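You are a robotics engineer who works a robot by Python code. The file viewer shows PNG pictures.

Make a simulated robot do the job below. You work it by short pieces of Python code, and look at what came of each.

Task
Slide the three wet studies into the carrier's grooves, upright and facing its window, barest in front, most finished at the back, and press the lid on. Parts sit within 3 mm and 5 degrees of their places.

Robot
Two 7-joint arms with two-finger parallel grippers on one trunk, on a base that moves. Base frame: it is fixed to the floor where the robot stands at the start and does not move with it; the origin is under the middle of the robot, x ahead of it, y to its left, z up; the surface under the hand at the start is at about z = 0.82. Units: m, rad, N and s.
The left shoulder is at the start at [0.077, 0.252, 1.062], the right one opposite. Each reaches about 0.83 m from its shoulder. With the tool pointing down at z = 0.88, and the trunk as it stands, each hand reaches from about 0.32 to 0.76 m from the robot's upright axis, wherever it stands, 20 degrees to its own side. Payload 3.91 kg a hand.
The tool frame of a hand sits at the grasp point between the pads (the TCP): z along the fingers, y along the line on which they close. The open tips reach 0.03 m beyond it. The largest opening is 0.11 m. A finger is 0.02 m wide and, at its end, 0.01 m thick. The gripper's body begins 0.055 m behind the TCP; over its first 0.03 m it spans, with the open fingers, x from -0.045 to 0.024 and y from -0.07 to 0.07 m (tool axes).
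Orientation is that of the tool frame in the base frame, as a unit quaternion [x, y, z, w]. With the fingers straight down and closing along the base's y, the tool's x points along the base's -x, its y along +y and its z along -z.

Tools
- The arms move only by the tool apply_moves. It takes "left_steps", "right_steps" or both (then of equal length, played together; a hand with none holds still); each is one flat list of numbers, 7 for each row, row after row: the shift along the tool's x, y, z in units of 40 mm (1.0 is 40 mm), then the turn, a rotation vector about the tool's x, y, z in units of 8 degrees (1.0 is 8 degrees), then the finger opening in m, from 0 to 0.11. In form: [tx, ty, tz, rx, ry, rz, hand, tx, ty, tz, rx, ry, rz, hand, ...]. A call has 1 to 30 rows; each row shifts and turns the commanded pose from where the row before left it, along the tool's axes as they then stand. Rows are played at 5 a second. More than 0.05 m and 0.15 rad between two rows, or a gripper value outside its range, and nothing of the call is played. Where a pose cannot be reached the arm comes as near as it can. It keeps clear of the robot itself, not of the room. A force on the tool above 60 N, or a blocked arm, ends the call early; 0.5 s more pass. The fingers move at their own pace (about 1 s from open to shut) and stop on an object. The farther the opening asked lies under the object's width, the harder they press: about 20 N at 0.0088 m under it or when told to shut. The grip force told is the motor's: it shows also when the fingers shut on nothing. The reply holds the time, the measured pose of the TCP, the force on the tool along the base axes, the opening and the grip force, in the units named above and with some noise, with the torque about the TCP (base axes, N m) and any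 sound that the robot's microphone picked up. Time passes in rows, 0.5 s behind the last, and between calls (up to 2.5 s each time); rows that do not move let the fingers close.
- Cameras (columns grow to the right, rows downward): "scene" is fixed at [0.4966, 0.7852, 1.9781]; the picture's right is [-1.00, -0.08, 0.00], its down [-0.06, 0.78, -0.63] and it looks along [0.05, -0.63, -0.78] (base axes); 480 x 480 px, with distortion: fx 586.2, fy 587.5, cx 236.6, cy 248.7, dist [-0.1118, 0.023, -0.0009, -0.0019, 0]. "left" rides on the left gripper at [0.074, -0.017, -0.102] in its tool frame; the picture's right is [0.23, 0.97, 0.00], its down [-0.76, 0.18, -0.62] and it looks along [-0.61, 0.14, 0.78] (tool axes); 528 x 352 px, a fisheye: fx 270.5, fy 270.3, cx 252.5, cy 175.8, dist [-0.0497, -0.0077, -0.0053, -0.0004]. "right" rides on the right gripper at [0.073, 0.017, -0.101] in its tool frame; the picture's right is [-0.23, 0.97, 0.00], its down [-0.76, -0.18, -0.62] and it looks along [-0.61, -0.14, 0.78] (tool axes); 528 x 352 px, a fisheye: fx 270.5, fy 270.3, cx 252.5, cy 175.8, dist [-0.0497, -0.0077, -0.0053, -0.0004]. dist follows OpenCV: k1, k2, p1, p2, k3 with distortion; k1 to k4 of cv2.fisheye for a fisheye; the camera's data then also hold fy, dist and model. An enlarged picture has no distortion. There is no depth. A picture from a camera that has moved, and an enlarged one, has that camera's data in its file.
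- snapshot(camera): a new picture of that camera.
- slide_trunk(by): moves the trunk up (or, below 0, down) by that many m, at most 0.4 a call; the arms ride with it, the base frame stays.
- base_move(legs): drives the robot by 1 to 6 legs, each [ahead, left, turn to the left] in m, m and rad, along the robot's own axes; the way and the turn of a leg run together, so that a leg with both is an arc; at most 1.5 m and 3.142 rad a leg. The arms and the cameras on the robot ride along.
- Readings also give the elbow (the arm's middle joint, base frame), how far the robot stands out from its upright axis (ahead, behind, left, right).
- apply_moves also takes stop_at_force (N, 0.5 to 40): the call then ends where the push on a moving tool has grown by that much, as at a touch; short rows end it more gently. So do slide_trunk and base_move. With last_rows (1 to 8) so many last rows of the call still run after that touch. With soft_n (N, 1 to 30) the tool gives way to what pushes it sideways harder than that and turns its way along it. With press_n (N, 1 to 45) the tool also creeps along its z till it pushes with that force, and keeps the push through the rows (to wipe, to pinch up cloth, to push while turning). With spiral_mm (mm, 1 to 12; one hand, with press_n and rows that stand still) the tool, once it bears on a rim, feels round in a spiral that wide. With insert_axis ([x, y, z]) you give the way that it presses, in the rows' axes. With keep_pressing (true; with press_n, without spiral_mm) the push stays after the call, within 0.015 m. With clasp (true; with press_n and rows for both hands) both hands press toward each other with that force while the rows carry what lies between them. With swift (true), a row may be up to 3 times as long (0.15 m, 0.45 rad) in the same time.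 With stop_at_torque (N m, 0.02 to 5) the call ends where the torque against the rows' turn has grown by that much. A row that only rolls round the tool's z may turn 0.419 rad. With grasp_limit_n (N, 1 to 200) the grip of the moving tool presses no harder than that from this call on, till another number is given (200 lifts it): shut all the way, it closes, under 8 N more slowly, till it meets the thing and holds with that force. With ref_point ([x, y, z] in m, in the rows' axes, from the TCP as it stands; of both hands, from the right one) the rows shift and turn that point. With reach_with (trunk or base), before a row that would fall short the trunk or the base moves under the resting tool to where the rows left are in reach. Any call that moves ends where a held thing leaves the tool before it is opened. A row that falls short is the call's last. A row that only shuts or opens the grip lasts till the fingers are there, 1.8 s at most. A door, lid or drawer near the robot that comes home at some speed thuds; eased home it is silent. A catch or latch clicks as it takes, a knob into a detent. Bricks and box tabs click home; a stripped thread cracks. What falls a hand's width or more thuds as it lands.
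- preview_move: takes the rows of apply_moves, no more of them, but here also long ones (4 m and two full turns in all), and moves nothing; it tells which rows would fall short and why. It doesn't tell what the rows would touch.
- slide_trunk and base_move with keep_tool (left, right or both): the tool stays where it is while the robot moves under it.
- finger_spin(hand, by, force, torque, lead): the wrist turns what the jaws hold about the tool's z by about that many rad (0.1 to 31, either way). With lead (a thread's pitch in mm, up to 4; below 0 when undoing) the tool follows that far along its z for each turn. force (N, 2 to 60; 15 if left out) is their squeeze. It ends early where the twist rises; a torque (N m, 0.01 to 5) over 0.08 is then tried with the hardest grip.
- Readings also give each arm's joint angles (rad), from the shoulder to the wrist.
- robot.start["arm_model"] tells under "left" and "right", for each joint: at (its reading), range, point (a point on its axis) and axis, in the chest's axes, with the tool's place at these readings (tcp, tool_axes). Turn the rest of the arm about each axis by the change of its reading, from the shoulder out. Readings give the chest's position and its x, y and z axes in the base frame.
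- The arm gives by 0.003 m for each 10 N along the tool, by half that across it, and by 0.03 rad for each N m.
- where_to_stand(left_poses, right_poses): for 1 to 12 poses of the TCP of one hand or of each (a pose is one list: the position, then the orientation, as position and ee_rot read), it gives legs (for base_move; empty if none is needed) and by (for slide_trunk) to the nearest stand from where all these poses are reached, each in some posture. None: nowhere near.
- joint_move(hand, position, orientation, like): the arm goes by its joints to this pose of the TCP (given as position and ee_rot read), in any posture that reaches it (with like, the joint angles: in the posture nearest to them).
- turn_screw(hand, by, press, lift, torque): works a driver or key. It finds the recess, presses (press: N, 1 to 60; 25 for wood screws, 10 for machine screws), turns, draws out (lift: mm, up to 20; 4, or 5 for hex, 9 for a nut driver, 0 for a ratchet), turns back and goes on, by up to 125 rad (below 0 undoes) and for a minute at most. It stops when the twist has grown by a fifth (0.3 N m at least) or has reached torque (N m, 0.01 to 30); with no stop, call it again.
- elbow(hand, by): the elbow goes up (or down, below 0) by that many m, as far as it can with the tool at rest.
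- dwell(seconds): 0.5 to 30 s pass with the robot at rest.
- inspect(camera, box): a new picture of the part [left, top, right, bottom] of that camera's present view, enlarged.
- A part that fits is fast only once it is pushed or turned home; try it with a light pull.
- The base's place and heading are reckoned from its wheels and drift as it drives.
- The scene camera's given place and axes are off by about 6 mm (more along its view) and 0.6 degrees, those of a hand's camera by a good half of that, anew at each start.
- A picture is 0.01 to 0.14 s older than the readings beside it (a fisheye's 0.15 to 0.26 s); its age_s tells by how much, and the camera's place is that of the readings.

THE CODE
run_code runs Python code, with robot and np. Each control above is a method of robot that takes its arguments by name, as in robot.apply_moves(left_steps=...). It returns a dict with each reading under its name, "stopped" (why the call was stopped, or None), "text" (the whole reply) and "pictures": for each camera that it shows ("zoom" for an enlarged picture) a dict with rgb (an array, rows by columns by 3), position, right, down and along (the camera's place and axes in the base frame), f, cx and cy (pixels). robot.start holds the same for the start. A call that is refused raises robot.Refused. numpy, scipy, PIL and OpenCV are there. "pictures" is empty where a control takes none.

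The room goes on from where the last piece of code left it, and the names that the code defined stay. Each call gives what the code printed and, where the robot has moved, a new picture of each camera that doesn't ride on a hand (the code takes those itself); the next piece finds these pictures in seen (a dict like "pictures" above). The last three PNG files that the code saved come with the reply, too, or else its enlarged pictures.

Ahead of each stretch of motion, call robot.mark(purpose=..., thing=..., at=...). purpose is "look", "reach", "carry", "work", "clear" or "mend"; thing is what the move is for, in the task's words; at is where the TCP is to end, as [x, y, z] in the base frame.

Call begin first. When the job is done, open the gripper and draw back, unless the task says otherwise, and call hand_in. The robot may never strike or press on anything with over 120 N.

Request:
begin()

```text
The code runs in /workdir/runs/start0.
clock: 0.0
left_position: [0.3401, 0.1315, 1.1417]
left_ee_rot: [0.001, 1.0, 0.0, 0.0]
left_force: [-0.4, 0.7, 0.4]
left_wrist_torque: [0.01, -0.03, -0.02]
left_gripper_width: 0.1101
left_gripper_force: 0.1
left_joint angles: [2.529, 0.557, -1.094, 2.004, 2.218, -1.995, 1.674]
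left_elbow: [0.343, 0.4051, 1.1886]
right_position: [0.4, -0.1623, 1.1477]
right_ee_rot: [0.0, 1.0, 0.0, 0.0]
right_force: [-0.3, -1.0, 0.9]
right_wrist_torque: [0.01, -0.04, -0.02]
right_gripper_width: 0.1098
right_gripper_force: 0.1
right_joint angles: [2.574, 0.632, -1.23, 1.847, -1.014, 2.011, -1.735]
right_elbow: [0.3334, -0.4262, 1.1941]
trunk travel left (down, up): [-0.325, 0.189]
robot x, y, heading: [-0.0021, 0.0013, -0.003]
stands out: [0.447, 0.311, 0.479, 0.498]
chest position: [0.0605, -0.0009, 1.0726]
chest axes: [[0.8457, 0.0, -0.5337], [0.0, 1.0, 0.0], [0.5337, 0.0, 0.8457]]
at 0 s; pictures: scene
```

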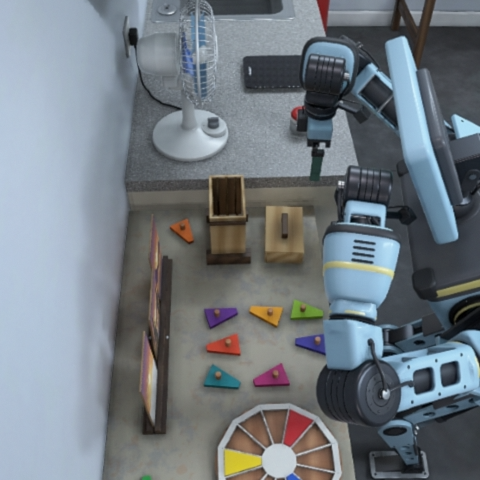

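```python
from PIL import Image
import cv2, json
print({k:(v if k not in('pictures','text') else None) for k,v in robot.start.items()})
print({k:(v if k!='rgb' else v.shape) for k,v in robot.start['pictures']['scene'].items()})
def save(p,name,scale=1):
    im=Image.fromarray(p['rgb'])
    if scale!=1: im=im.resize((int(im.width*scale),int(im.height*scale)),Image.LANCZOS)
    im.save(name)
z1=robot.inspect(camera='scene',box=[190,160,320,290])['pictures']['zoom']
print({k:(v if k!='rgb' else v.shape) for k,v in z1.items()})
save(z1,'z1.png',1)
L0=robot.snapshot(camera='left')['pictures']['left']; R0=robot.snapshot(camera='right')['pictures']['right']
save(L0,'l.png',2); save(R0,'r.png',2)
print({k:(v if k!='rgb' else v.shape) for k,v in L0.items()})
```

```text
{'stopped': None, 'text': None, 'clock': 0.0, 'left_position': [0.3401, 0.1315, 1.1417], 'left_ee_rot': [0.001, 1.0, 0.0, 0.0], 'left_force': [-0.4, 0.7, 0.4], 'left_wrist_torque': [0.01, -0.03, -0.02], 'left_gripper_width': 0.1101, 'left_gripper_force': 0.1, 'left_joint angles': [2.529, 0.557, -1.094, 2.004, 2.218, -1.995, 1.674], 'left_elbow': [0.343, 0.4051, 1.1886], 'right_position': [0.4, -0.1623, 1.1477], 'right_ee_rot': [0.0, 1.0, 0.0, 0.0], 'right_force': [-0.3, -1.0, 0.9], 'right_wrist_torque': [0.01, -0.04, -0.02], 'right_gripper_width': 0.1098, 'right_gripper_force': 0.1, 'right_joint angles': [2.574, 0.632, -1.23, 1.847, -1.014, 2.011, -1.735], 'right_elbow': [0.3334, -0.4262, 1.1941], 'trunk travel left (down, up)': [-0.325, 0.189], 'robot x, y, heading': [-0.0021, 0.0013, -0.003], 'stands out': [0.447, 0.311, 0.479, 0.498], 'chest position': [0.0605, -0.0009, 1.0726], 'chest axes': [[0.8457, 0.0, -0.5337], [0.0, 1.0, 0.0], [0.5337, 0.0, 0.8457]], 'pictures': None, 'arm_model': {'left': {'at': [2.52863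, 0.55676, -1.0945, 2.00294, 2.21762, -1.99474, 1.67447], 'range': [[-1.15192, 2.96706], [-0.40143, 2.56563], [-2.56563, 2.56563], [0.03491, 2.51327], [-2.86234, 2.86234], [-2.00713, 2.00713], [-3.00197, 3.00197]], 'point': [[0.02, 0.182, 0.0], [0.02, 0.252, 0.0], [0.0688, 0.3048, 0.0693], [0.1794, 0.4052, 0.2505], [0.1619, 0.321, 0.3068], [0.0993, 0.1317, 0.369], [0.1286, 0.1316, 0.3225]], 'axis': [[0.0, -1.0, 0.0], [-0.8179, 0.0, 0.5753], [-0.4884, -0.5284, -0.6944], [0.8663, -0.3893, -0.3131], [0.2999, 0.9064, -0.2974], [-0.8409, 0.104, -0.531], [-0.5339, 0.0003, 0.8455]], 'slides': [False, False, False, False, False, False, False], 'tcp': [0.2007, 0.1316, 0.2083], 'tool_axes': [[-0.8455, 0.0004, -0.5339], [0.0005, 1.0, 0.0], [0.5339, -0.0003, -0.8455]]}, 'right': {'at': [2.57401, 0.63216, -1.23011, 1.84726, -1.01439, 2.00992, -1.73573], 'range': [[-1.15192, 2.96706], [-0.40143, 2.56563], [-2.56563, 2.56563], [0.03491, 2.51327], [-2.86234, 2.86234], [-2.00713, 2.00713], [-3.00197, 3.00197]], 'point': [[0.02, -0.182, 0.0], [0.02, -0.252, 0.0], [0.0633, -0.311, 0.0679], [0.1649, -0.4258, 0.2459], [0.1675, -0.3489, 0.314], [0.1464, -0.1624, 0.4057], [0.1757, -0.1624, 0.3591]], 'axis': [[0.0, -1.0, 0.0], [0.8432, 0.0, -0.5375], [0.4337, -0.5909, 0.6803], [-0.9009, -0.2695, 0.3402], [-0.1014, 0.8928, 0.4389], [-0.8341, 0.1641, -0.5266], [0.5339, 0.0001, -0.8456]], 'slides': [False, False, False, False, False, False, False], 'tcp': [0.2478, -0.1624, 0.245], 'tool_axes': [[-0.8456, 0.0, -0.5339], [-0.0001, 1.0, 0.0], [0.5339, 0.0001, -0.8456]]}}}
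{'position': array([0.4966, 0.7852, 1.9781]), 'right': array([-0.9969, -0.0783,  0.    ]), 'down': array([-0.061 ,  0.7766, -0.6271]), 'along': array([ 0.0491, -0.6252, -0.779 ]), 'f': 586.2, 'cx': 236.6, 'cy': 248.7, 'fy': 587.5, 'dist': array([-0.1118,  0.023 , -0.0009, -0.0019,  0.    ]), 'model': 'radial', 'age_s': 0.108, 'rgb': (480, 480, 3)}
{'position': array([0.4966, 0.7852, 1.9781]), 'right': array([-0.9969, -0.0783,  0.    ]), 'down': array([-0.061 ,  0.7766, -0.6271]), 'along': array([ 0.0491, -0.6252, -0.779 ]), 'f': 2154.8, 'cx': 171.5, 'cy': 327.3, 'age_s': 0.108, 'rgb': (480, 480, 3)}
{'position': array([0.2669, 0.115 , 1.2434]), 'right': array([-0.2263,  0.974 ,  0.0011]), 'down': array([0.7612, 0.1762, 0.6242]), 'along': array([ 0.6078,  0.1421, -0.7812]), 'f': 270.5, 'cx': 252.5, 'cy': 175.8, 'fy': 270.3, 'dist': array([-0.0497, -0.0077, -0.0053, -0.0004]), 'model': 'fisheye', 'age_s': 0.196, 'rgb': (352, 528, 3)}
at 0 s; pictures: z1.png, l.png, r.png
```

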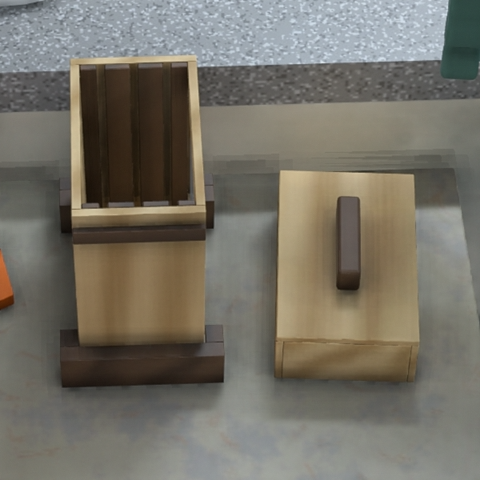

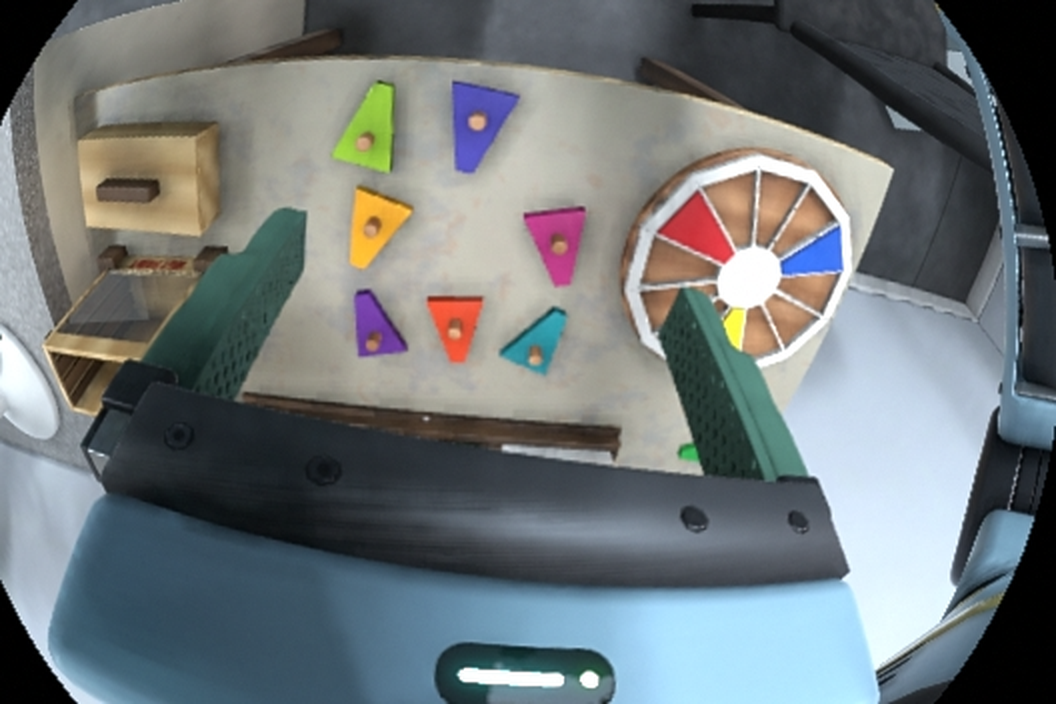

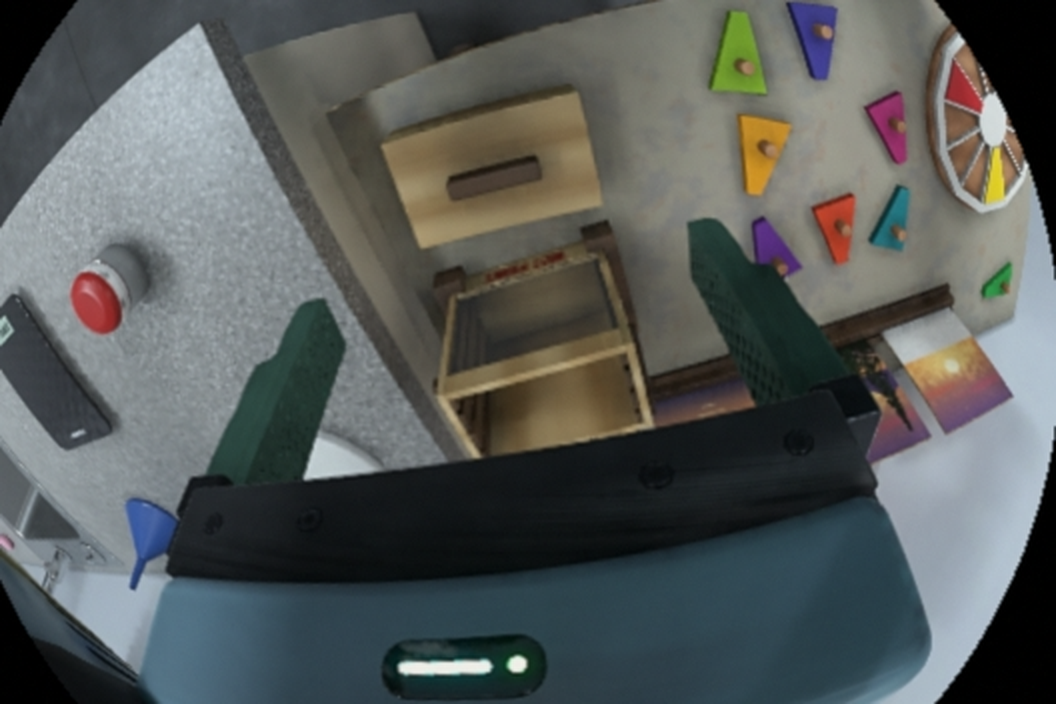

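```python
def insp(cam,box,name=None,scale=1):
    p=robot.inspect(camera=cam,box=list(box))['pictures']['zoom']
    if name: save(p,name,scale)
    return p
za=insp('scene',[110,200,230,320],'za.png',2)
zb=insp('scene',[100,320,220,440],'zb.png',2)
zc=insp('right',[310,130,520,270],'zc.png',2)
print({k:(v if k!='rgb' else v.shape) for k,v in zc.items()})
```

```text
{'position': array([ 0.3261, -0.1456,  1.2493]), 'right': array([ 0.2278,  0.9738, -0.    ]), 'down': array([ 0.7619, -0.1782,  0.6228]), 'along': array([ 0.6064, -0.1418, -0.7824]), 'f': 213.9, 'cx': 69.1, 'cy': 69.1, 'age_s': 0.186, 'rgb': (528, 528, 3)}
at 0 s; pictures: za.png, zb.png, zc.png
```

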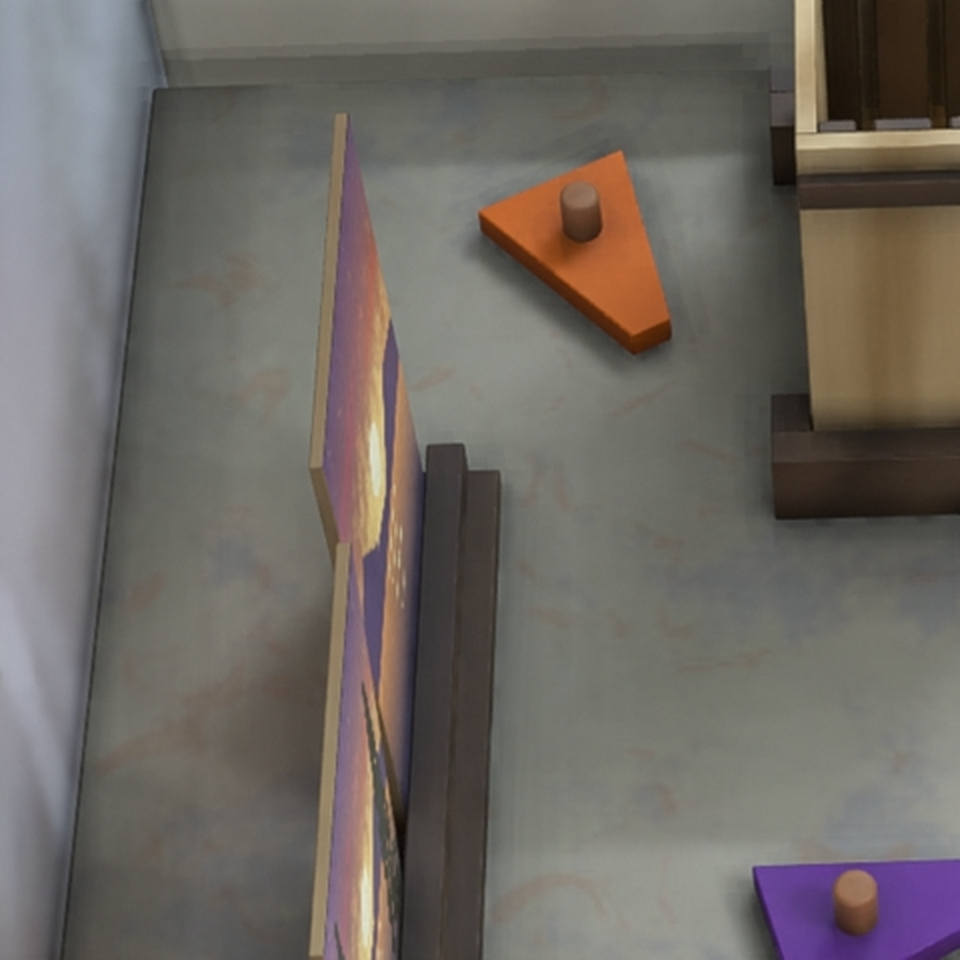

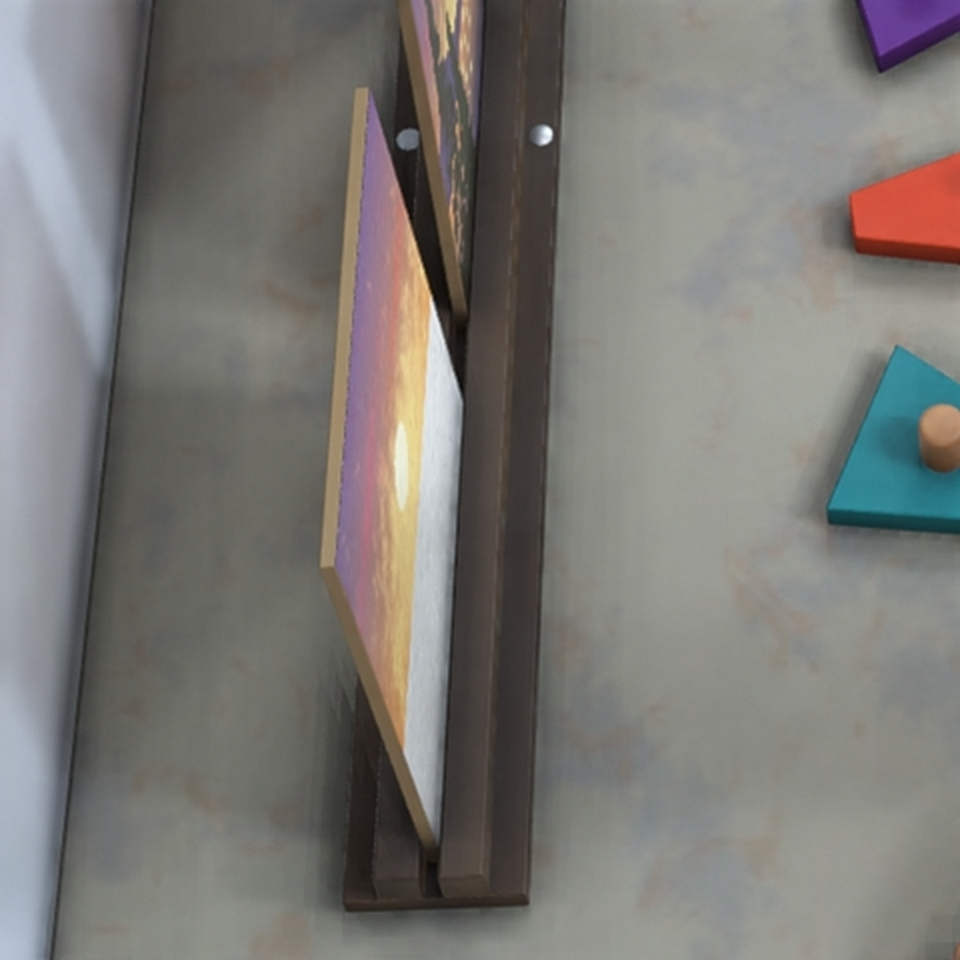

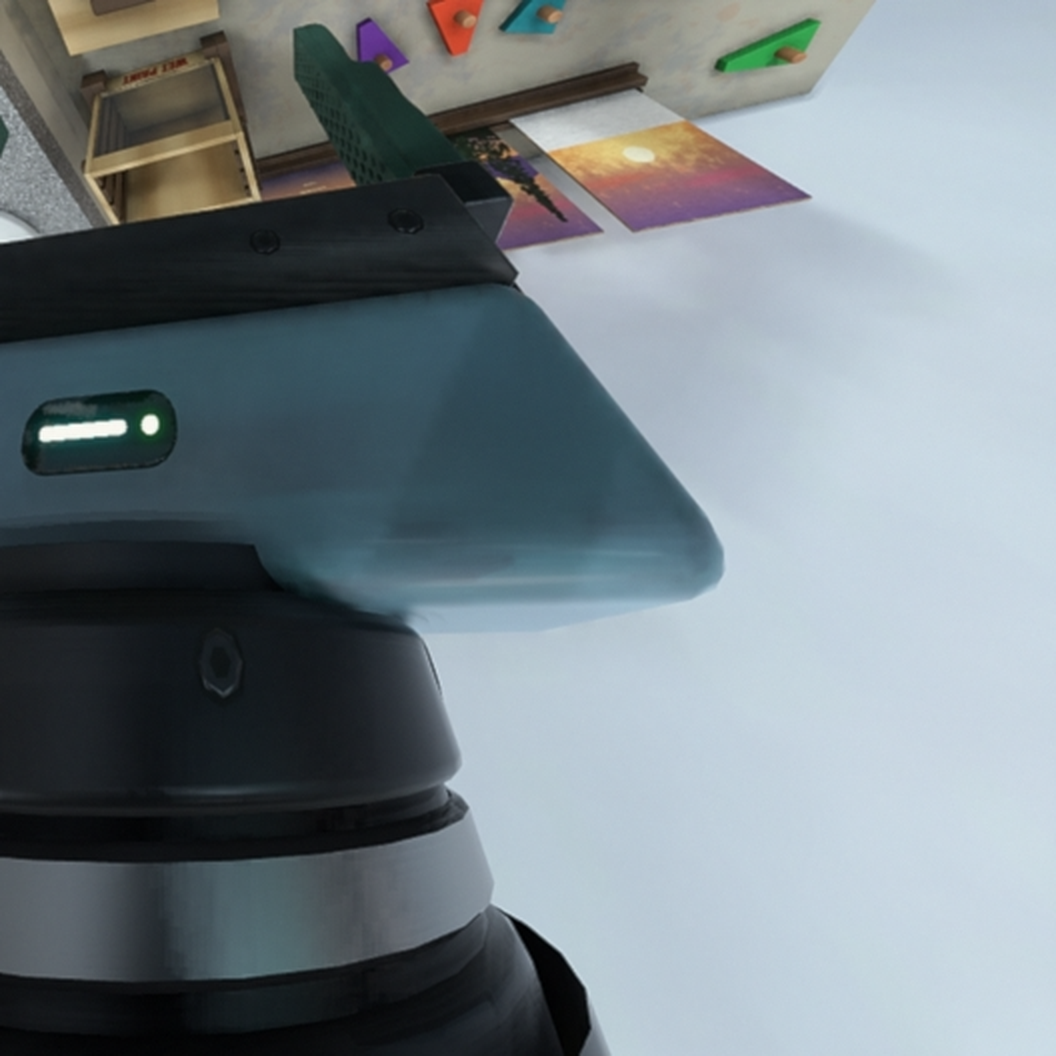

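```python
def ray(p,u,v):
    f=p['f']; fy=p.get('fy',f)
    K=np.array([[f,0,p['cx']],[0,fy,p['cy']],[0,0,1.]])
    m=p.get('model')
    pt=np.array([[[u,v]]],float)
    if m=='fisheye': x,y=cv2.fisheye.undistortPoints(pt,K,np.array(p['dist'],float))[0,0]
    elif m=='radial': x,y=cv2.undistortPoints(pt,K,np.array(p['dist'],float))[0,0]
    else: x,y=(u-p['cx'])/f,(v-p['cy'])/fy
    d=np.array(p['along'])+x*np.array(p['right'])+y*np.array(p['down'])
    return np.array(p['position'],float),d/np.linalg.norm(d)
def proj(p,P):
    P=np.atleast_2d(np.array(P,float))-np.array(p['position'])
    c=np.stack([P@np.array(p['right']),P@np.array(p['down']),P@np.array(p['along'])],1)
    f=p['f']; fy=p.get('fy',f)
    K=np.array([[f,0,p['cx']],[0,fy,p['cy']],[0,0,1.]])
    m=p.get('model')
    if m=='fisheye': return cv2.fisheye.projectPoints(c[None],np.zeros(3),np.zeros(3),K,np.array(p['dist'],float))[0][0]
    if m=='radial': return cv2.projectPoints(c,np.zeros(3),np.zeros(3),K,np.array(p['dist'],float))[0][:,0]
    return np.stack([c[:,0]/c[:,2]*f+p['cx'],c[:,1]/c[:,2]*fy+p['cy']],1)
def onz(p,u,v,z):
    o,d=ray(p,u,v); return o+d*(z-o[2])/d[2]
def onx(p,u,v,x):
    o,d=ray(p,u,v); return o+d*(x-o[0])/d[0]
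def tri(*obs):
    A=np.zeros((3,3));b=np.zeros(3);rs=[]
    for p,u,v in obs:
        o,d=ray(p,u,v);M=np.eye(3)-np.outer(d,d);A+=M;b+=M@o;rs.append((o,d))
    X=np.linalg.solve(A,b)
    return X,[round(float(np.linalg.norm(np.cross(X-o,d)))*1000,1) for o,d in rs]
np.set_printoptions(precision=4,suppress=True,linewidth=150)
zr=insp('right',[205,105,335,235],'zr.png',2)
zr2=insp('right',[180,25,310,135],'zr2.png',2)
zl=insp('left',[15,50,125,215],'zl.png',2)
for z in (zr,zr2,zl): print(z['f'],z['cx'],z['cy'],z['rgb'].shape)
```

```text
1031.4 189.9 288.6 (528, 528, 3)
932.8 296.1 643.3 (528, 528, 3)
472.2 774.2 416.3 (528, 528, 3)
at 0 s; pictures: zr.png, zr2.png, zl.png
```

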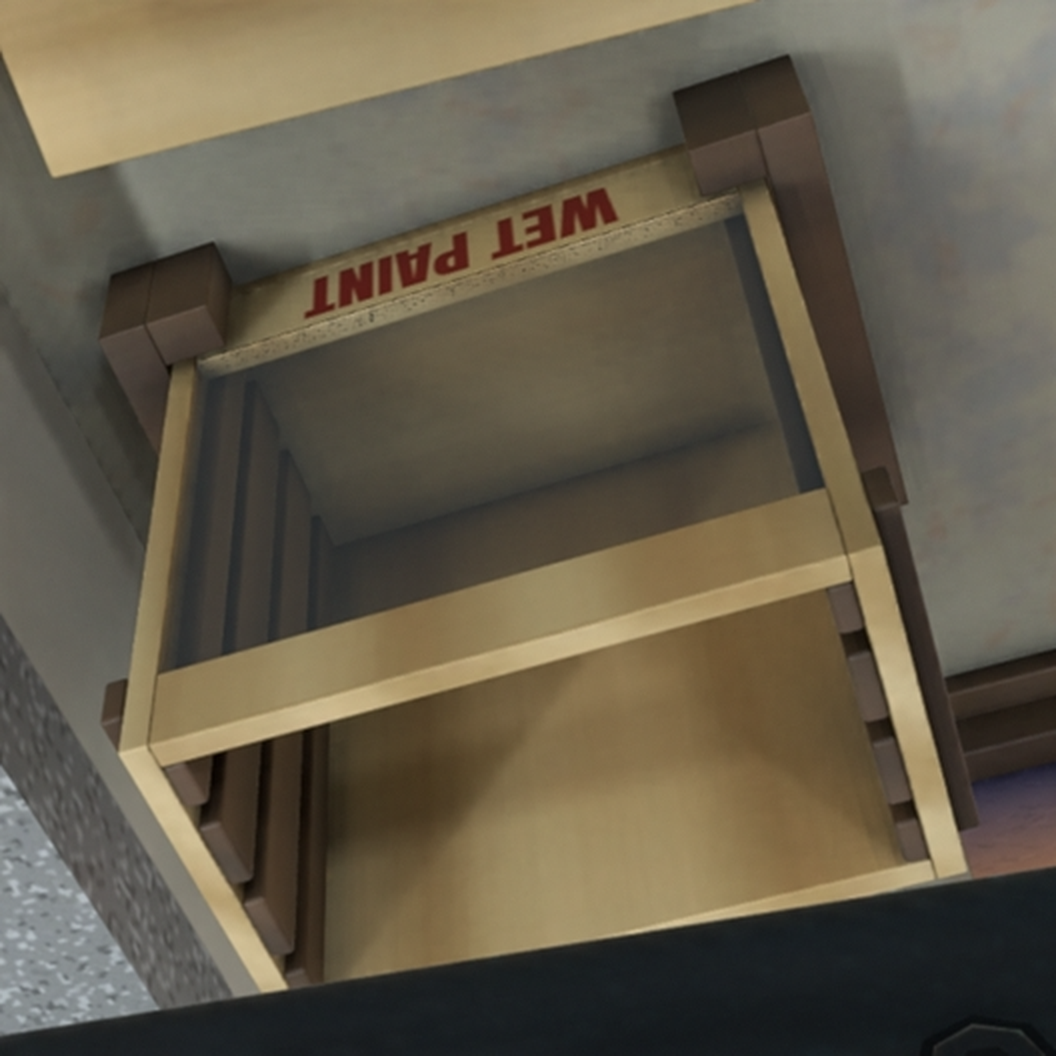

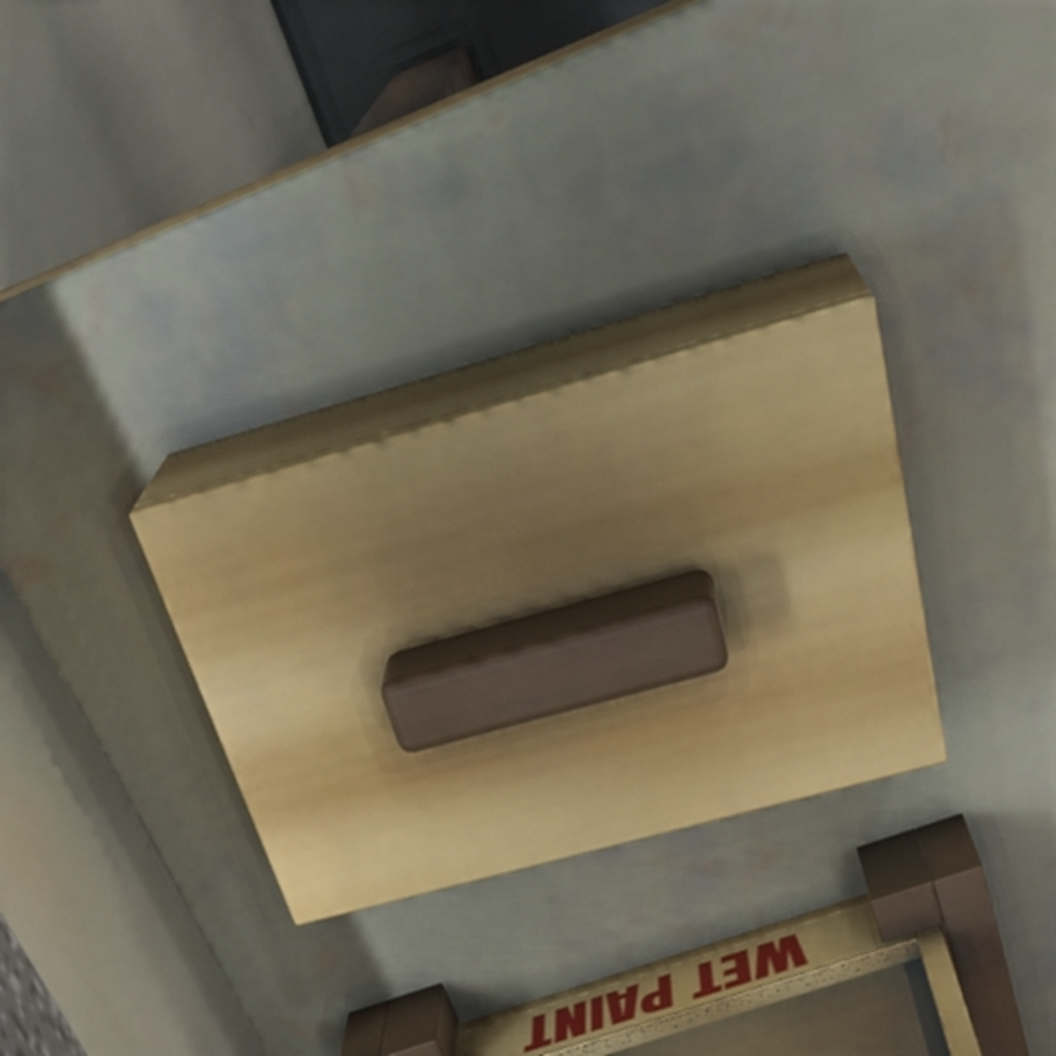

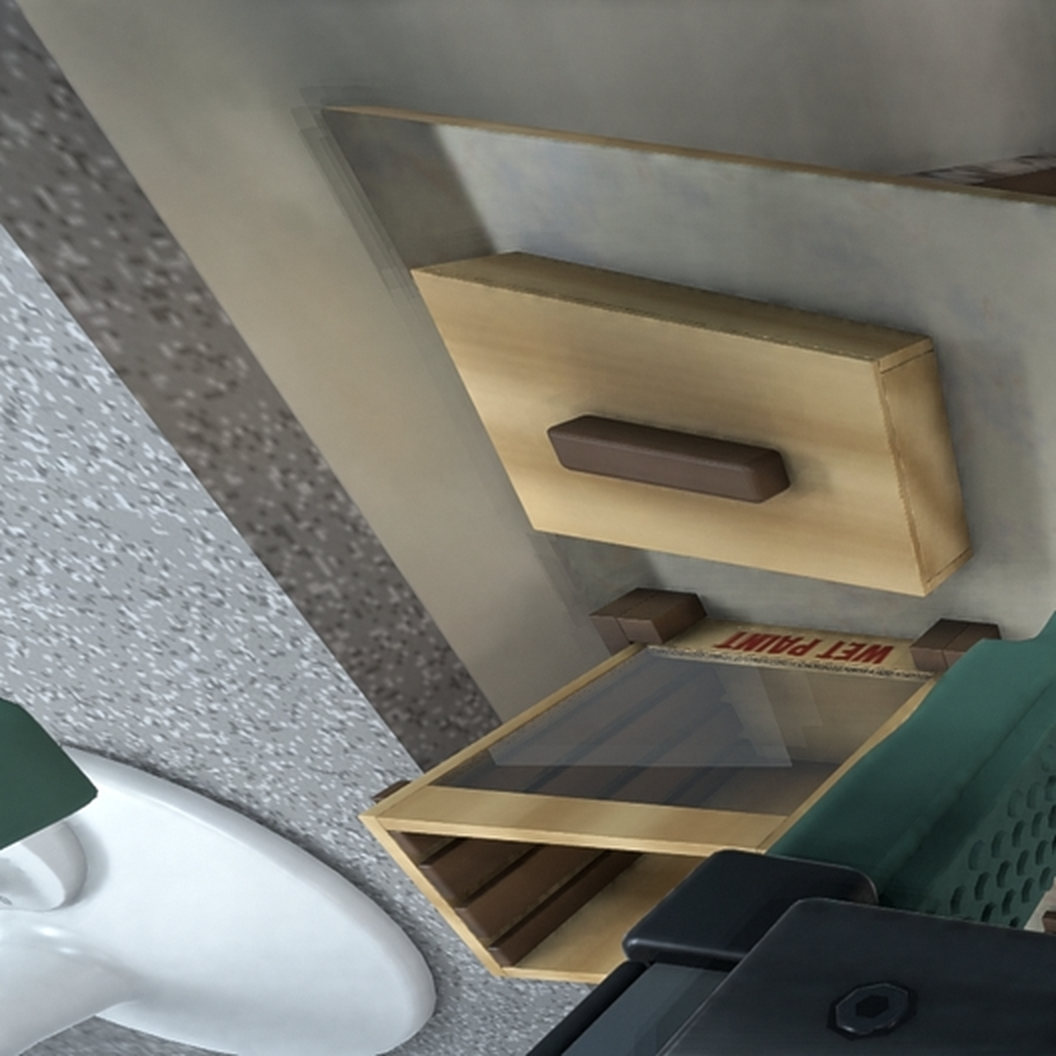

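```python
def h(U,V,s=2): return ((U+.5)/s-.5,(V+.5)/s-.5)
print('lid')
for n,a,b,c in [('-x-y',(414,174),(130,514),(411,270)),('-x+y',(419,342),(875,296),(877,361)),('+x+y',(276,337),(946,760),(925,596)),('+x-y',(280,170),(297,924),(534,529))]:
    print(n,tri((z1,*a),(zr2,*h(*b)),(zl,*h(*c))),tri((zr2,*h(*b)),(zl,*h(*c))))
print('rim')
print(tri((z1,196,56),(zr,*h(119,750)),(zl,*h(360,817))),tri((zr,*h(119,750)),(zl,*h(360,817))))
print(tri((z1,206,206),(zr,*h(881,546))))
print(tri((z1,71,209),(zr,*h(969,873))))
print(tri((z1,70.5,58),(zl,*h(497,977))))
print('study L top corners')
print(tri((zb,*h(335,568)),(zc,*h(811,197))),tri((zb,*h(369,89)),(zc,*h(634,231))))
print('mid top', tri((za,*h(323,957)),(zc,*h(603,232))))
print('lid bottom', tri((z1,415,381),(zr2,*h(848,254)),(zl,*h(932,337))))
```

```text
lid
-x-y (array([ 0.4091, -0.2595,  0.8646]), [1.6, 3.5, 2.2]) (array([ 0.411 , -0.2616,  0.8606]), [2.6, 2.6])
-x+y (array([ 0.4046, -0.1101,  0.8615]), [2.0, 3.7, 2.6]) (array([ 0.4069, -0.1108,  0.8565]), [2.6, 2.6])
+x+y (array([ 0.4986, -0.1076,  0.8623]), [1.3, 2.7, 1.6]) (array([ 0.5007, -0.1082,  0.8595]), [1.9, 1.9])
+x-y (array([ 0.5025, -0.2563,  0.8649]), [0.8, 2.8, 2.0]) (array([ 0.5042, -0.2577,  0.8625]), [2.3, 2.3])
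rim
(array([ 0.5619, -0.2488,  0.9787]), [0.5, 1.4, 0.9]) (array([ 0.563 , -0.2496,  0.9779]), [1.1, 1.1])
(array([ 0.5456, -0.1127,  0.9817]), [0.1, 0.1])
(array([ 0.6286, -0.1032,  0.9814]), [0.7, 0.7])
(array([ 0.6443, -0.2398,  0.9779]), [0.6, 0.6])
study L top corners
(array([0.7058, 0.3421, 0.9997]), [1.9, 1.9]) (array([0.7198, 0.2169, 1.0011]), [1.7, 1.7])
mid top (array([0.7144, 0.1905, 1.0011]), [2.1, 2.1])
lid bottom (array([ 0.4043, -0.1104,  0.8199]), [2.5, 4.0, 1.9])
at 0 s; pictures: none, as the robot has not moved
```

```python
from scipy.spatial.transform import Rotation as Rot
S0=robot.start['pictures']['scene']
for n,p,uv in [('R far',za,(342,114)),('R near',za,(316,468)),('M far',za,(343,544)),('M near',za,(317,957)),('L far',zb,(363,89)),('L near',zb,(328,568))]:
    print(n,onz(p,*h(*uv),1.0))
print('wall',onz(za,*h(153,90),.82),onz(zb,*h(50,955),.82))
print('rack',onz(zb,*h(345,910),.82),onz(zb,*h(528,905),.82),onz(za,*h(500,472),.826))
print('L bottom',onz(zb,*h(432,858),.84))
print('table edge',onz(S0,316,206,.82),onz(S0,354,478,.82))
print('fan base',onz(S0,190,134,.91), 'counter',onz(S0,128,181,.9),onz(S0,340,176,.9))
print('fan', [onx(S0,198,v,0.65) for v in (0,50,105)])
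def Rdown(yaw):  # tool y along base direction yaw (rad), z down
    y=np.array([np.cos(yaw),np.sin(yaw),0]);z=np.array([0,0,-1.]);return np.stack([np.cross(y,z),y,z],1)
def q(R): return Rot.from_matrix(R).as_quat().tolist()
Q=q(Rdown(np.radians(6.7)))
poses=[[0.713,0.28,1.015]+Q,[0.713,0.28,1.08]+Q,[0.74,-0.02,1.015]+Q,[0.74,-0.02,1.08]+Q,[0.72,0.13,1.08]+Q,[0.57,-0.18,1.2]+Q,[0.62,-0.175,1.2]+Q,[0.57,-0.18,1.015]+Q,[0.62,-0.175,1.015]+Q]
r=robot.where_to_stand(left_poses=poses);print(r)
r=robot.where_to_stand(left_poses=poses+[[0.455,-0.184,0.89]+Q]);print(r)
r=robot.where_to_stand(right_poses=poses+[[0.455,-0.184,0.89]+Q]);print(r)
save(S0,'s.png',2)
zz=insp('scene',[300,280,480,480],'zz.png',2)
```

```text
R far [ 0.7551 -0.0848  1.    ]
R near [0.7407 0.0413 1.    ]
M far [0.7293 0.0657 1.    ]
M near [0.7144 0.1916 1.    ]
L far [0.7201 0.2177 1.    ]
L near [0.7056 0.3435 1.    ]
wall [ 0.8679 -0.2507  0.82  ] [0.7959 0.3731 0.82  ]
rack [0.7225 0.3555 0.82  ] [0.6756 0.3505 0.82  ] [ 0.7265 -0.094   0.826 ]
L bottom [0.6989 0.3478 0.84  ]
table edge [ 0.3672 -0.3084  0.82  ] [0.2941 0.4131 0.82  ]
fan base [ 0.7254 -0.4703  0.91  ] counter [ 0.8653 -0.2838  0.9   ] [ 0.3117 -0.3463  0.9   ]
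fan [array([ 0.65  , -0.2466,  1.4289]), array([ 0.65  , -0.2124,  1.3426]), array([ 0.65  , -0.1715,  1.2414])]
{'stopped': None, 'text': 'legs: [[0.075, -0.075, 0.0], [0.0, 0.0, -0.524]]\nby: 0.1', 'legs': [[0.075, -0.075, 0.0], [0.0, 0.0, -0.524]], 'by': 0.1, 'pictures': {}}
{'stopped': None, 'text': 'legs: [[0.075, -0.075, 0.0], [0.0, 0.0, -0.524]]\nby: 0.1', 'legs': [[0.075, -0.075, 0.0], [0.0, 0.0, -0.524]], 'by': 0.1, 'pictures': {}}
{'stopped': None, 'text': 'legs: [[0.075, 0.15, 0.0], [0.0, 0.0, 1.047]]\nby: 0.0', 'legs': [[0.075, 0.15, 0.0], [0.0, 0.0, 1.047]], 'by': 0.0, 'pictures': {}}
at 0 s; pictures: scene, s.png, zz.png
```

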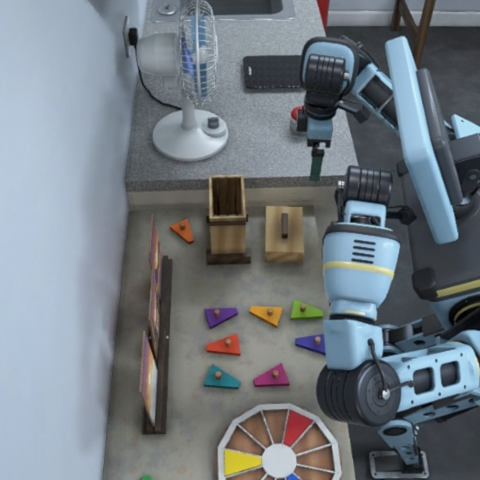

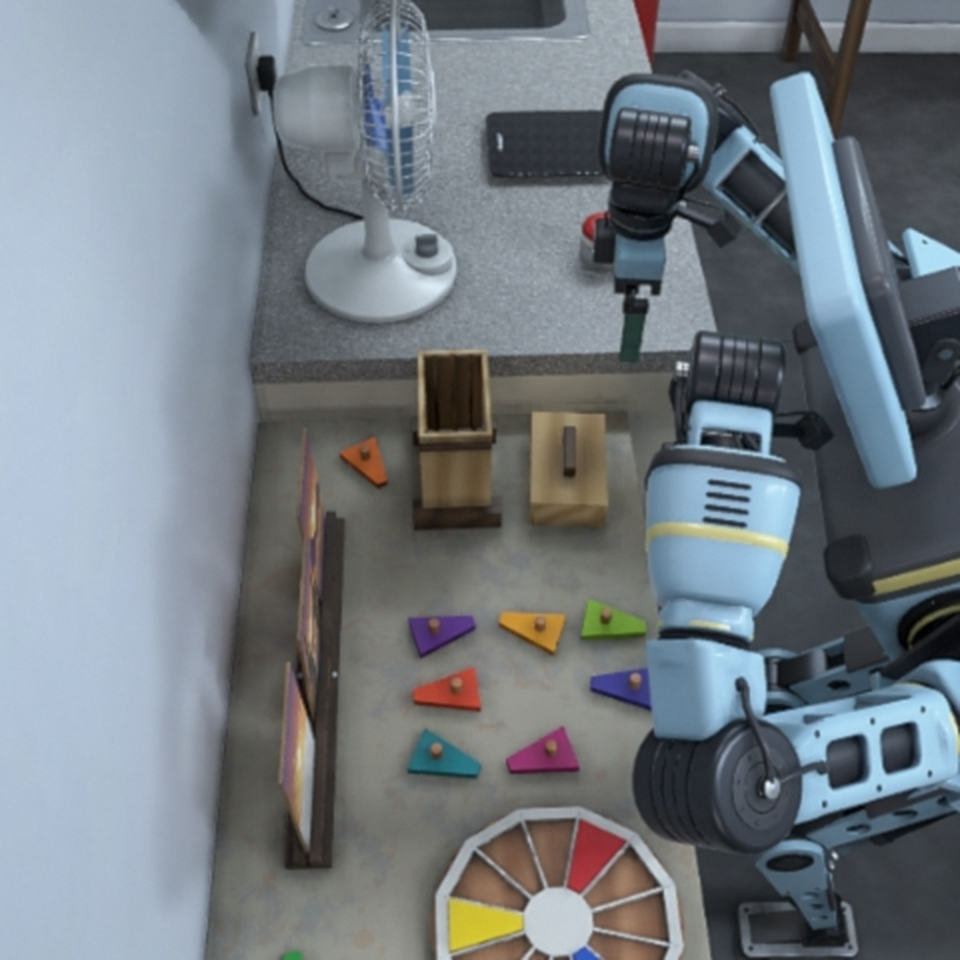

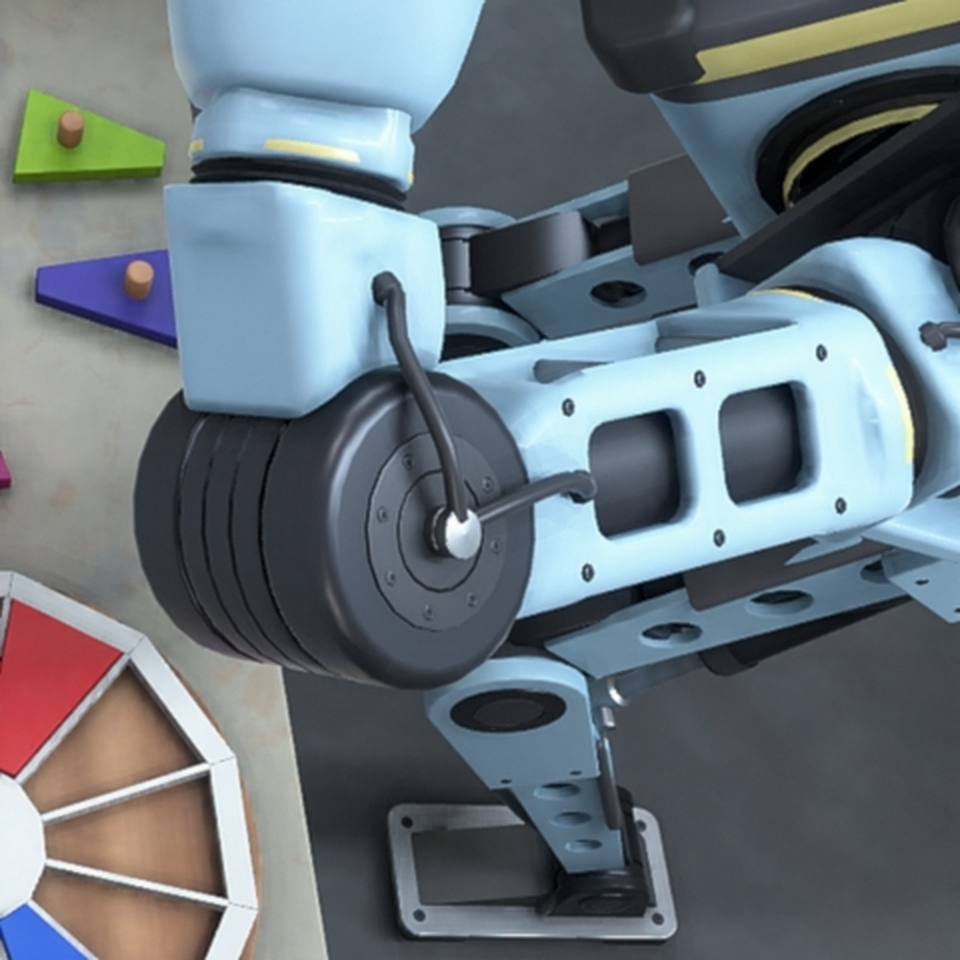

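```python
from scipy.optimize import least_squares
AM=robot.start['arm_model']
def fk(hand,qj,cp,cR):
    m=AM[hand];R=np.eye(3);t=np.zeros(3);pts=[]
    for i in range(7):
        a=np.array(m['axis'][i]);a=a/np.linalg.norm(a);p=np.array(m['point'][i])
        pts.append(R@p+t)
        Ri=Rot.from_rotvec(a*(qj[i]-m['at'][i])).as_matrix()
        t=t+R@(p-Ri@p);R=R@Ri
    P=R@np.array(m['tcp'])+t;T=R@np.array(m['tool_axes']).T
    return cp+cR@P,cR@T,[cp+cR@x for x in pts]
cp0=np.array(robot.start['chest position']);cR0=np.array(robot.start['chest axes']).T
print(fk('left',AM['left']['at'],cp0,cR0))
def ik(hand,P,R,cp,cR,q0):
    rg=np.array(AM[hand]['range'])
    def f(x):
        p,T,_=fk(hand,x,cp,cR)
        return np.r_[(p-P)*100,Rot.from_matrix(R.T@T).as_rotvec()*20,(x-q0)*0.02]
    s=least_squares(f,np.clip(q0,rg[:,0]+.051,rg[:,1]-.051),bounds=(rg[:,0]+.05,rg[:,1]-.05),max_nfev=60)
    return s.x,np.linalg.norm(s.fun[:3])*10,np.degrees(np.linalg.norm(s.fun[3:6])/20)
RG=Rdown(np.radians(6.7))
tp=[[0.713,0.28,1.02],[0.713,0.28,1.09],[0.57,-0.18,1.19],[0.57,-0.18,1.02],[0.722,0.13,1.02],[0.722,0.13,1.09],[0.62,-0.175,1.19],[0.748,-0.02,1.02],[0.748,-0.02,1.10],[0.68,-0.1,1.19],[0.455,-0.184,0.9]]
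def test(dx,dy,th,dz,cx=0.04,pitch=0.35):
    Rz=Rot.from_euler('z',th).as_matrix()
    cp=np.array([dx,dy,0])+Rz@np.array([cx,0,1.0726+dz]);cR=Rz@Rot.from_euler('y',pitch).as_matrix()
    qq=np.array(AM['left']['at'])
    print('stand',dx,dy,th,dz)
    for P in tp:
        qq,e,a=ik('left',np.array(P),RG,cp,cR,qq)
        pts=fk('left',qq,cp,cR)[2]
        print(P,np.round(qq,2),round(e,1),round(a,1),'elbow',np.round(pts[3],2),'d',round(np.linalg.norm(pts[5]-pts[1]),3))
test(0.075,-0.075,-0.524,0.1)
test(0.11,-0.05,-0.45,0.1)
test(0.11,-0.05,-0.45,0.0,0.06,0.563)
```

```text
(array([0.3414, 0.1307, 1.1416]), array([[-1.    ,  0.0004,  0.0003],
       [ 0.0004,  1.    , -0.0003],
       [-0.0003, -0.0003, -1.    ]]), [array([0.0774, 0.1811, 1.0619]), array([0.0774, 0.2511, 1.0619]), array([0.1557, 0.3039, 1.0945]), array([0.3459, 0.4043, 1.1887]), array([0.3612, 0.3201, 1.2457]), array([0.3414, 0.1308, 1.3317]), array([0.3414, 0.1307, 1.2767])])
stand 0.075 -0.075 -0.524 0.1
[0.713, 0.28, 1.02] [ 2.06  1.62 -1.57  1.59  1.57 -1.71 -0.97] 0.0 0.0 elbow [0.43 0.4  1.17] d 0.492
[0.713, 0.28, 1.09] [ 2.16  1.57 -1.47  1.53  1.56 -1.92 -0.97] 0.0 0.0 elbow [0.44 0.39 1.18] d 0.503
[0.57, -0.18, 1.19] [ 2.32  0.58 -1.47  1.63  1.94 -1.86  0.2 ] 0.0 0.0 elbow [0.56 0.11 1.28] d 0.483
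[0.57, -0.18, 1.02] [ 2.06  0.65 -1.61  1.84  1.69 -1.58  0.26] 0.0 0.0 elbow [0.58 0.13 1.2 ] d 0.435
[0.722, 0.13, 1.02] [ 2.08  1.36 -1.63  1.68  1.61 -1.66 -0.6 ] 0.0 0.0 elbow [0.5  0.34 1.18] d 0.472
[0.722, 0.13, 1.09] [ 2.19  1.32 -1.56  1.63  1.66 -1.84 -0.61] 0.0 0.0 elbow [0.5  0.33 1.2 ] d 0.484
[0.62, -0.175, 1.19] [ 2.32  0.57 -1.51  1.47  1.89 -1.87  0.03] 0.0 0.0 elbow [0.57 0.11 1.28] d 0.514
[0.748, -0.02, 1.02] [ 2.07  0.96 -1.67  1.47  1.66 -1.61 -0.42] 0.0 0.0 elbow [0.56 0.23 1.2 ] d 0.516
[0.748, -0.02, 1.1] [ 2.2   0.92 -1.63  1.4   1.71 -1.77 -0.44] 0.0 0.0 elbow [0.56 0.22 1.23] d 0.528
[0.68, -0.1, 1.19] [ 2.34  0.74 -1.57  1.42  1.85 -1.89 -0.2 ] 0.0 0.0 elbow [0.56 0.17 1.27] d 0.524
[0.455, -0.184, 0.9] [ 1.82  0.55 -1.71  2.11  1.4  -1.45  0.65] 0.0 0.0 elbow [0.58 0.09 1.13] d 0.368
stand 0.11 -0.05 -0.45 0.1
[0.713, 0.28, 1.02] [ 2.05  1.55 -1.57  1.73  1.59 -1.7  -0.82] 0.0 0.0 elbow [0.45 0.44 1.17] d 0.461
[0.713, 0.28, 1.09] [ 2.16  1.51 -1.48  1.68  1.62 -1.9  -0.82] 0.0 0.0 elbow [0.46 0.43 1.18] d 0.473
[0.57, -0.18, 1.19] [ 2.33  0.4  -1.47  1.58  1.96 -1.82  0.24] 0.0 0.0 elbow [0.58 0.12 1.29] d 0.494
[0.57, -0.18, 1.02] [ 2.07  0.46 -1.63  1.79  1.71 -1.55  0.32] 0.0 0.0 elbow [0.6  0.13 1.21] d 0.447
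[0.722, 0.13, 1.02] [ 2.09  1.24 -1.65  1.77  1.64 -1.64 -0.47] 0.0 0.0 elbow [0.53 0.37 1.19] d 0.452
[0.722, 0.13, 1.09] [ 2.21  1.21 -1.59  1.72  1.71 -1.8  -0.48] 0.0 0.0 elbow [0.53 0.36 1.21] d 0.464
[0.62, -0.175, 1.19] [ 2.34  0.41 -1.53  1.43  1.93 -1.82  0.07] 0.0 0.0 elbow [0.58 0.12 1.29] d 0.523
[0.748, -0.02, 1.02] [ 2.09  0.82 -1.69  1.51  1.69 -1.58 -0.32] 0.0 0.0 elbow [0.59 0.25 1.2 ] d 0.507
[0.748, -0.02, 1.1] [ 2.21  0.79 -1.65  1.44  1.76 -1.73 -0.34] 0.0 0.0 elbow [0.59 0.24 1.24] d 0.52
[0.68, -0.1, 1.19] [ 2.35  0.59 -1.58  1.42  1.9  -1.84 -0.12] 0.0 0.0 elbow [0.58 0.18 1.29] d 0.524
[0.455, -0.184, 0.9] [ 1.85  0.34 -1.74  2.03  1.43 -1.42  0.71] 0.0 0.0 elbow [0.6  0.08 1.14] d 0.389
stand 0.11 -0.05 -0.45 0.0
[0.713, 0.28, 1.02] [ 2.92  1.52 -1.95  1.7   1.66 -1.96 -0.82] 3.0 0.8 elbow [0.47 0.42 1.09] d 0.469
[0.713, 0.28, 1.09] [ 2.92  1.47 -1.82  1.63  1.69 -1.96 -0.82] 26.6 8.1 elbow [0.48 0.42 1.1 ] d 0.484
[0.57, -0.18, 1.19] [ 2.9   0.33 -1.7   1.37  2.26 -1.83  0.08] 0.0 0.0 elbow [0.54 0.11 1.28] d 0.534
[0.57, -0.18, 1.02] [ 2.69  0.43 -1.82  1.76  2.07 -1.48  0.24] 0.0 0.0 elbow [0.58 0.13 1.22] d 0.453
[0.722, 0.13, 1.02] [ 2.77  1.21 -1.92  1.74  1.83 -1.78 -0.48] 0.0 0.0 elbow [0.53 0.36 1.14] d 0.458
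[0.722, 0.13, 1.09] [ 2.86  1.13 -1.87  1.62  1.9  -1.92 -0.5 ] 0.0 0.0 elbow [0.53 0.35 1.17] d 0.485
[0.62, -0.175, 1.19] [ 2.86  0.32 -1.73  1.22  2.2  -1.87 -0.06] 0.0 0.0 elbow [0.54 0.1  1.27] d 0.559
[0.748, -0.02, 1.02] [ 2.65  0.79 -1.91  1.5   1.92 -1.64 -0.35] 0.0 0.0 elbow [0.59 0.24 1.18] d 0.509
[0.748, -0.02, 1.1] [ 2.75  0.72 -1.87  1.35  1.99 -1.79 -0.4 ] 0.0 0.0 elbow [0.58 0.22 1.21] d 0.538
[0.68, -0.1, 1.19] [ 2.86  0.48 -1.79  1.22  2.14 -1.91 -0.24] 0.0 0.0 elbow [0.56 0.16 1.26] d 0.56
[0.455, -0.184, 0.9] [ 2.5   0.31 -1.83  2.11  1.81 -1.28  0.71] 0.0 0.0 elbow [0.6  0.08 1.17] d 0.368
at 0 s; pictures: none, as the robot has not moved
```

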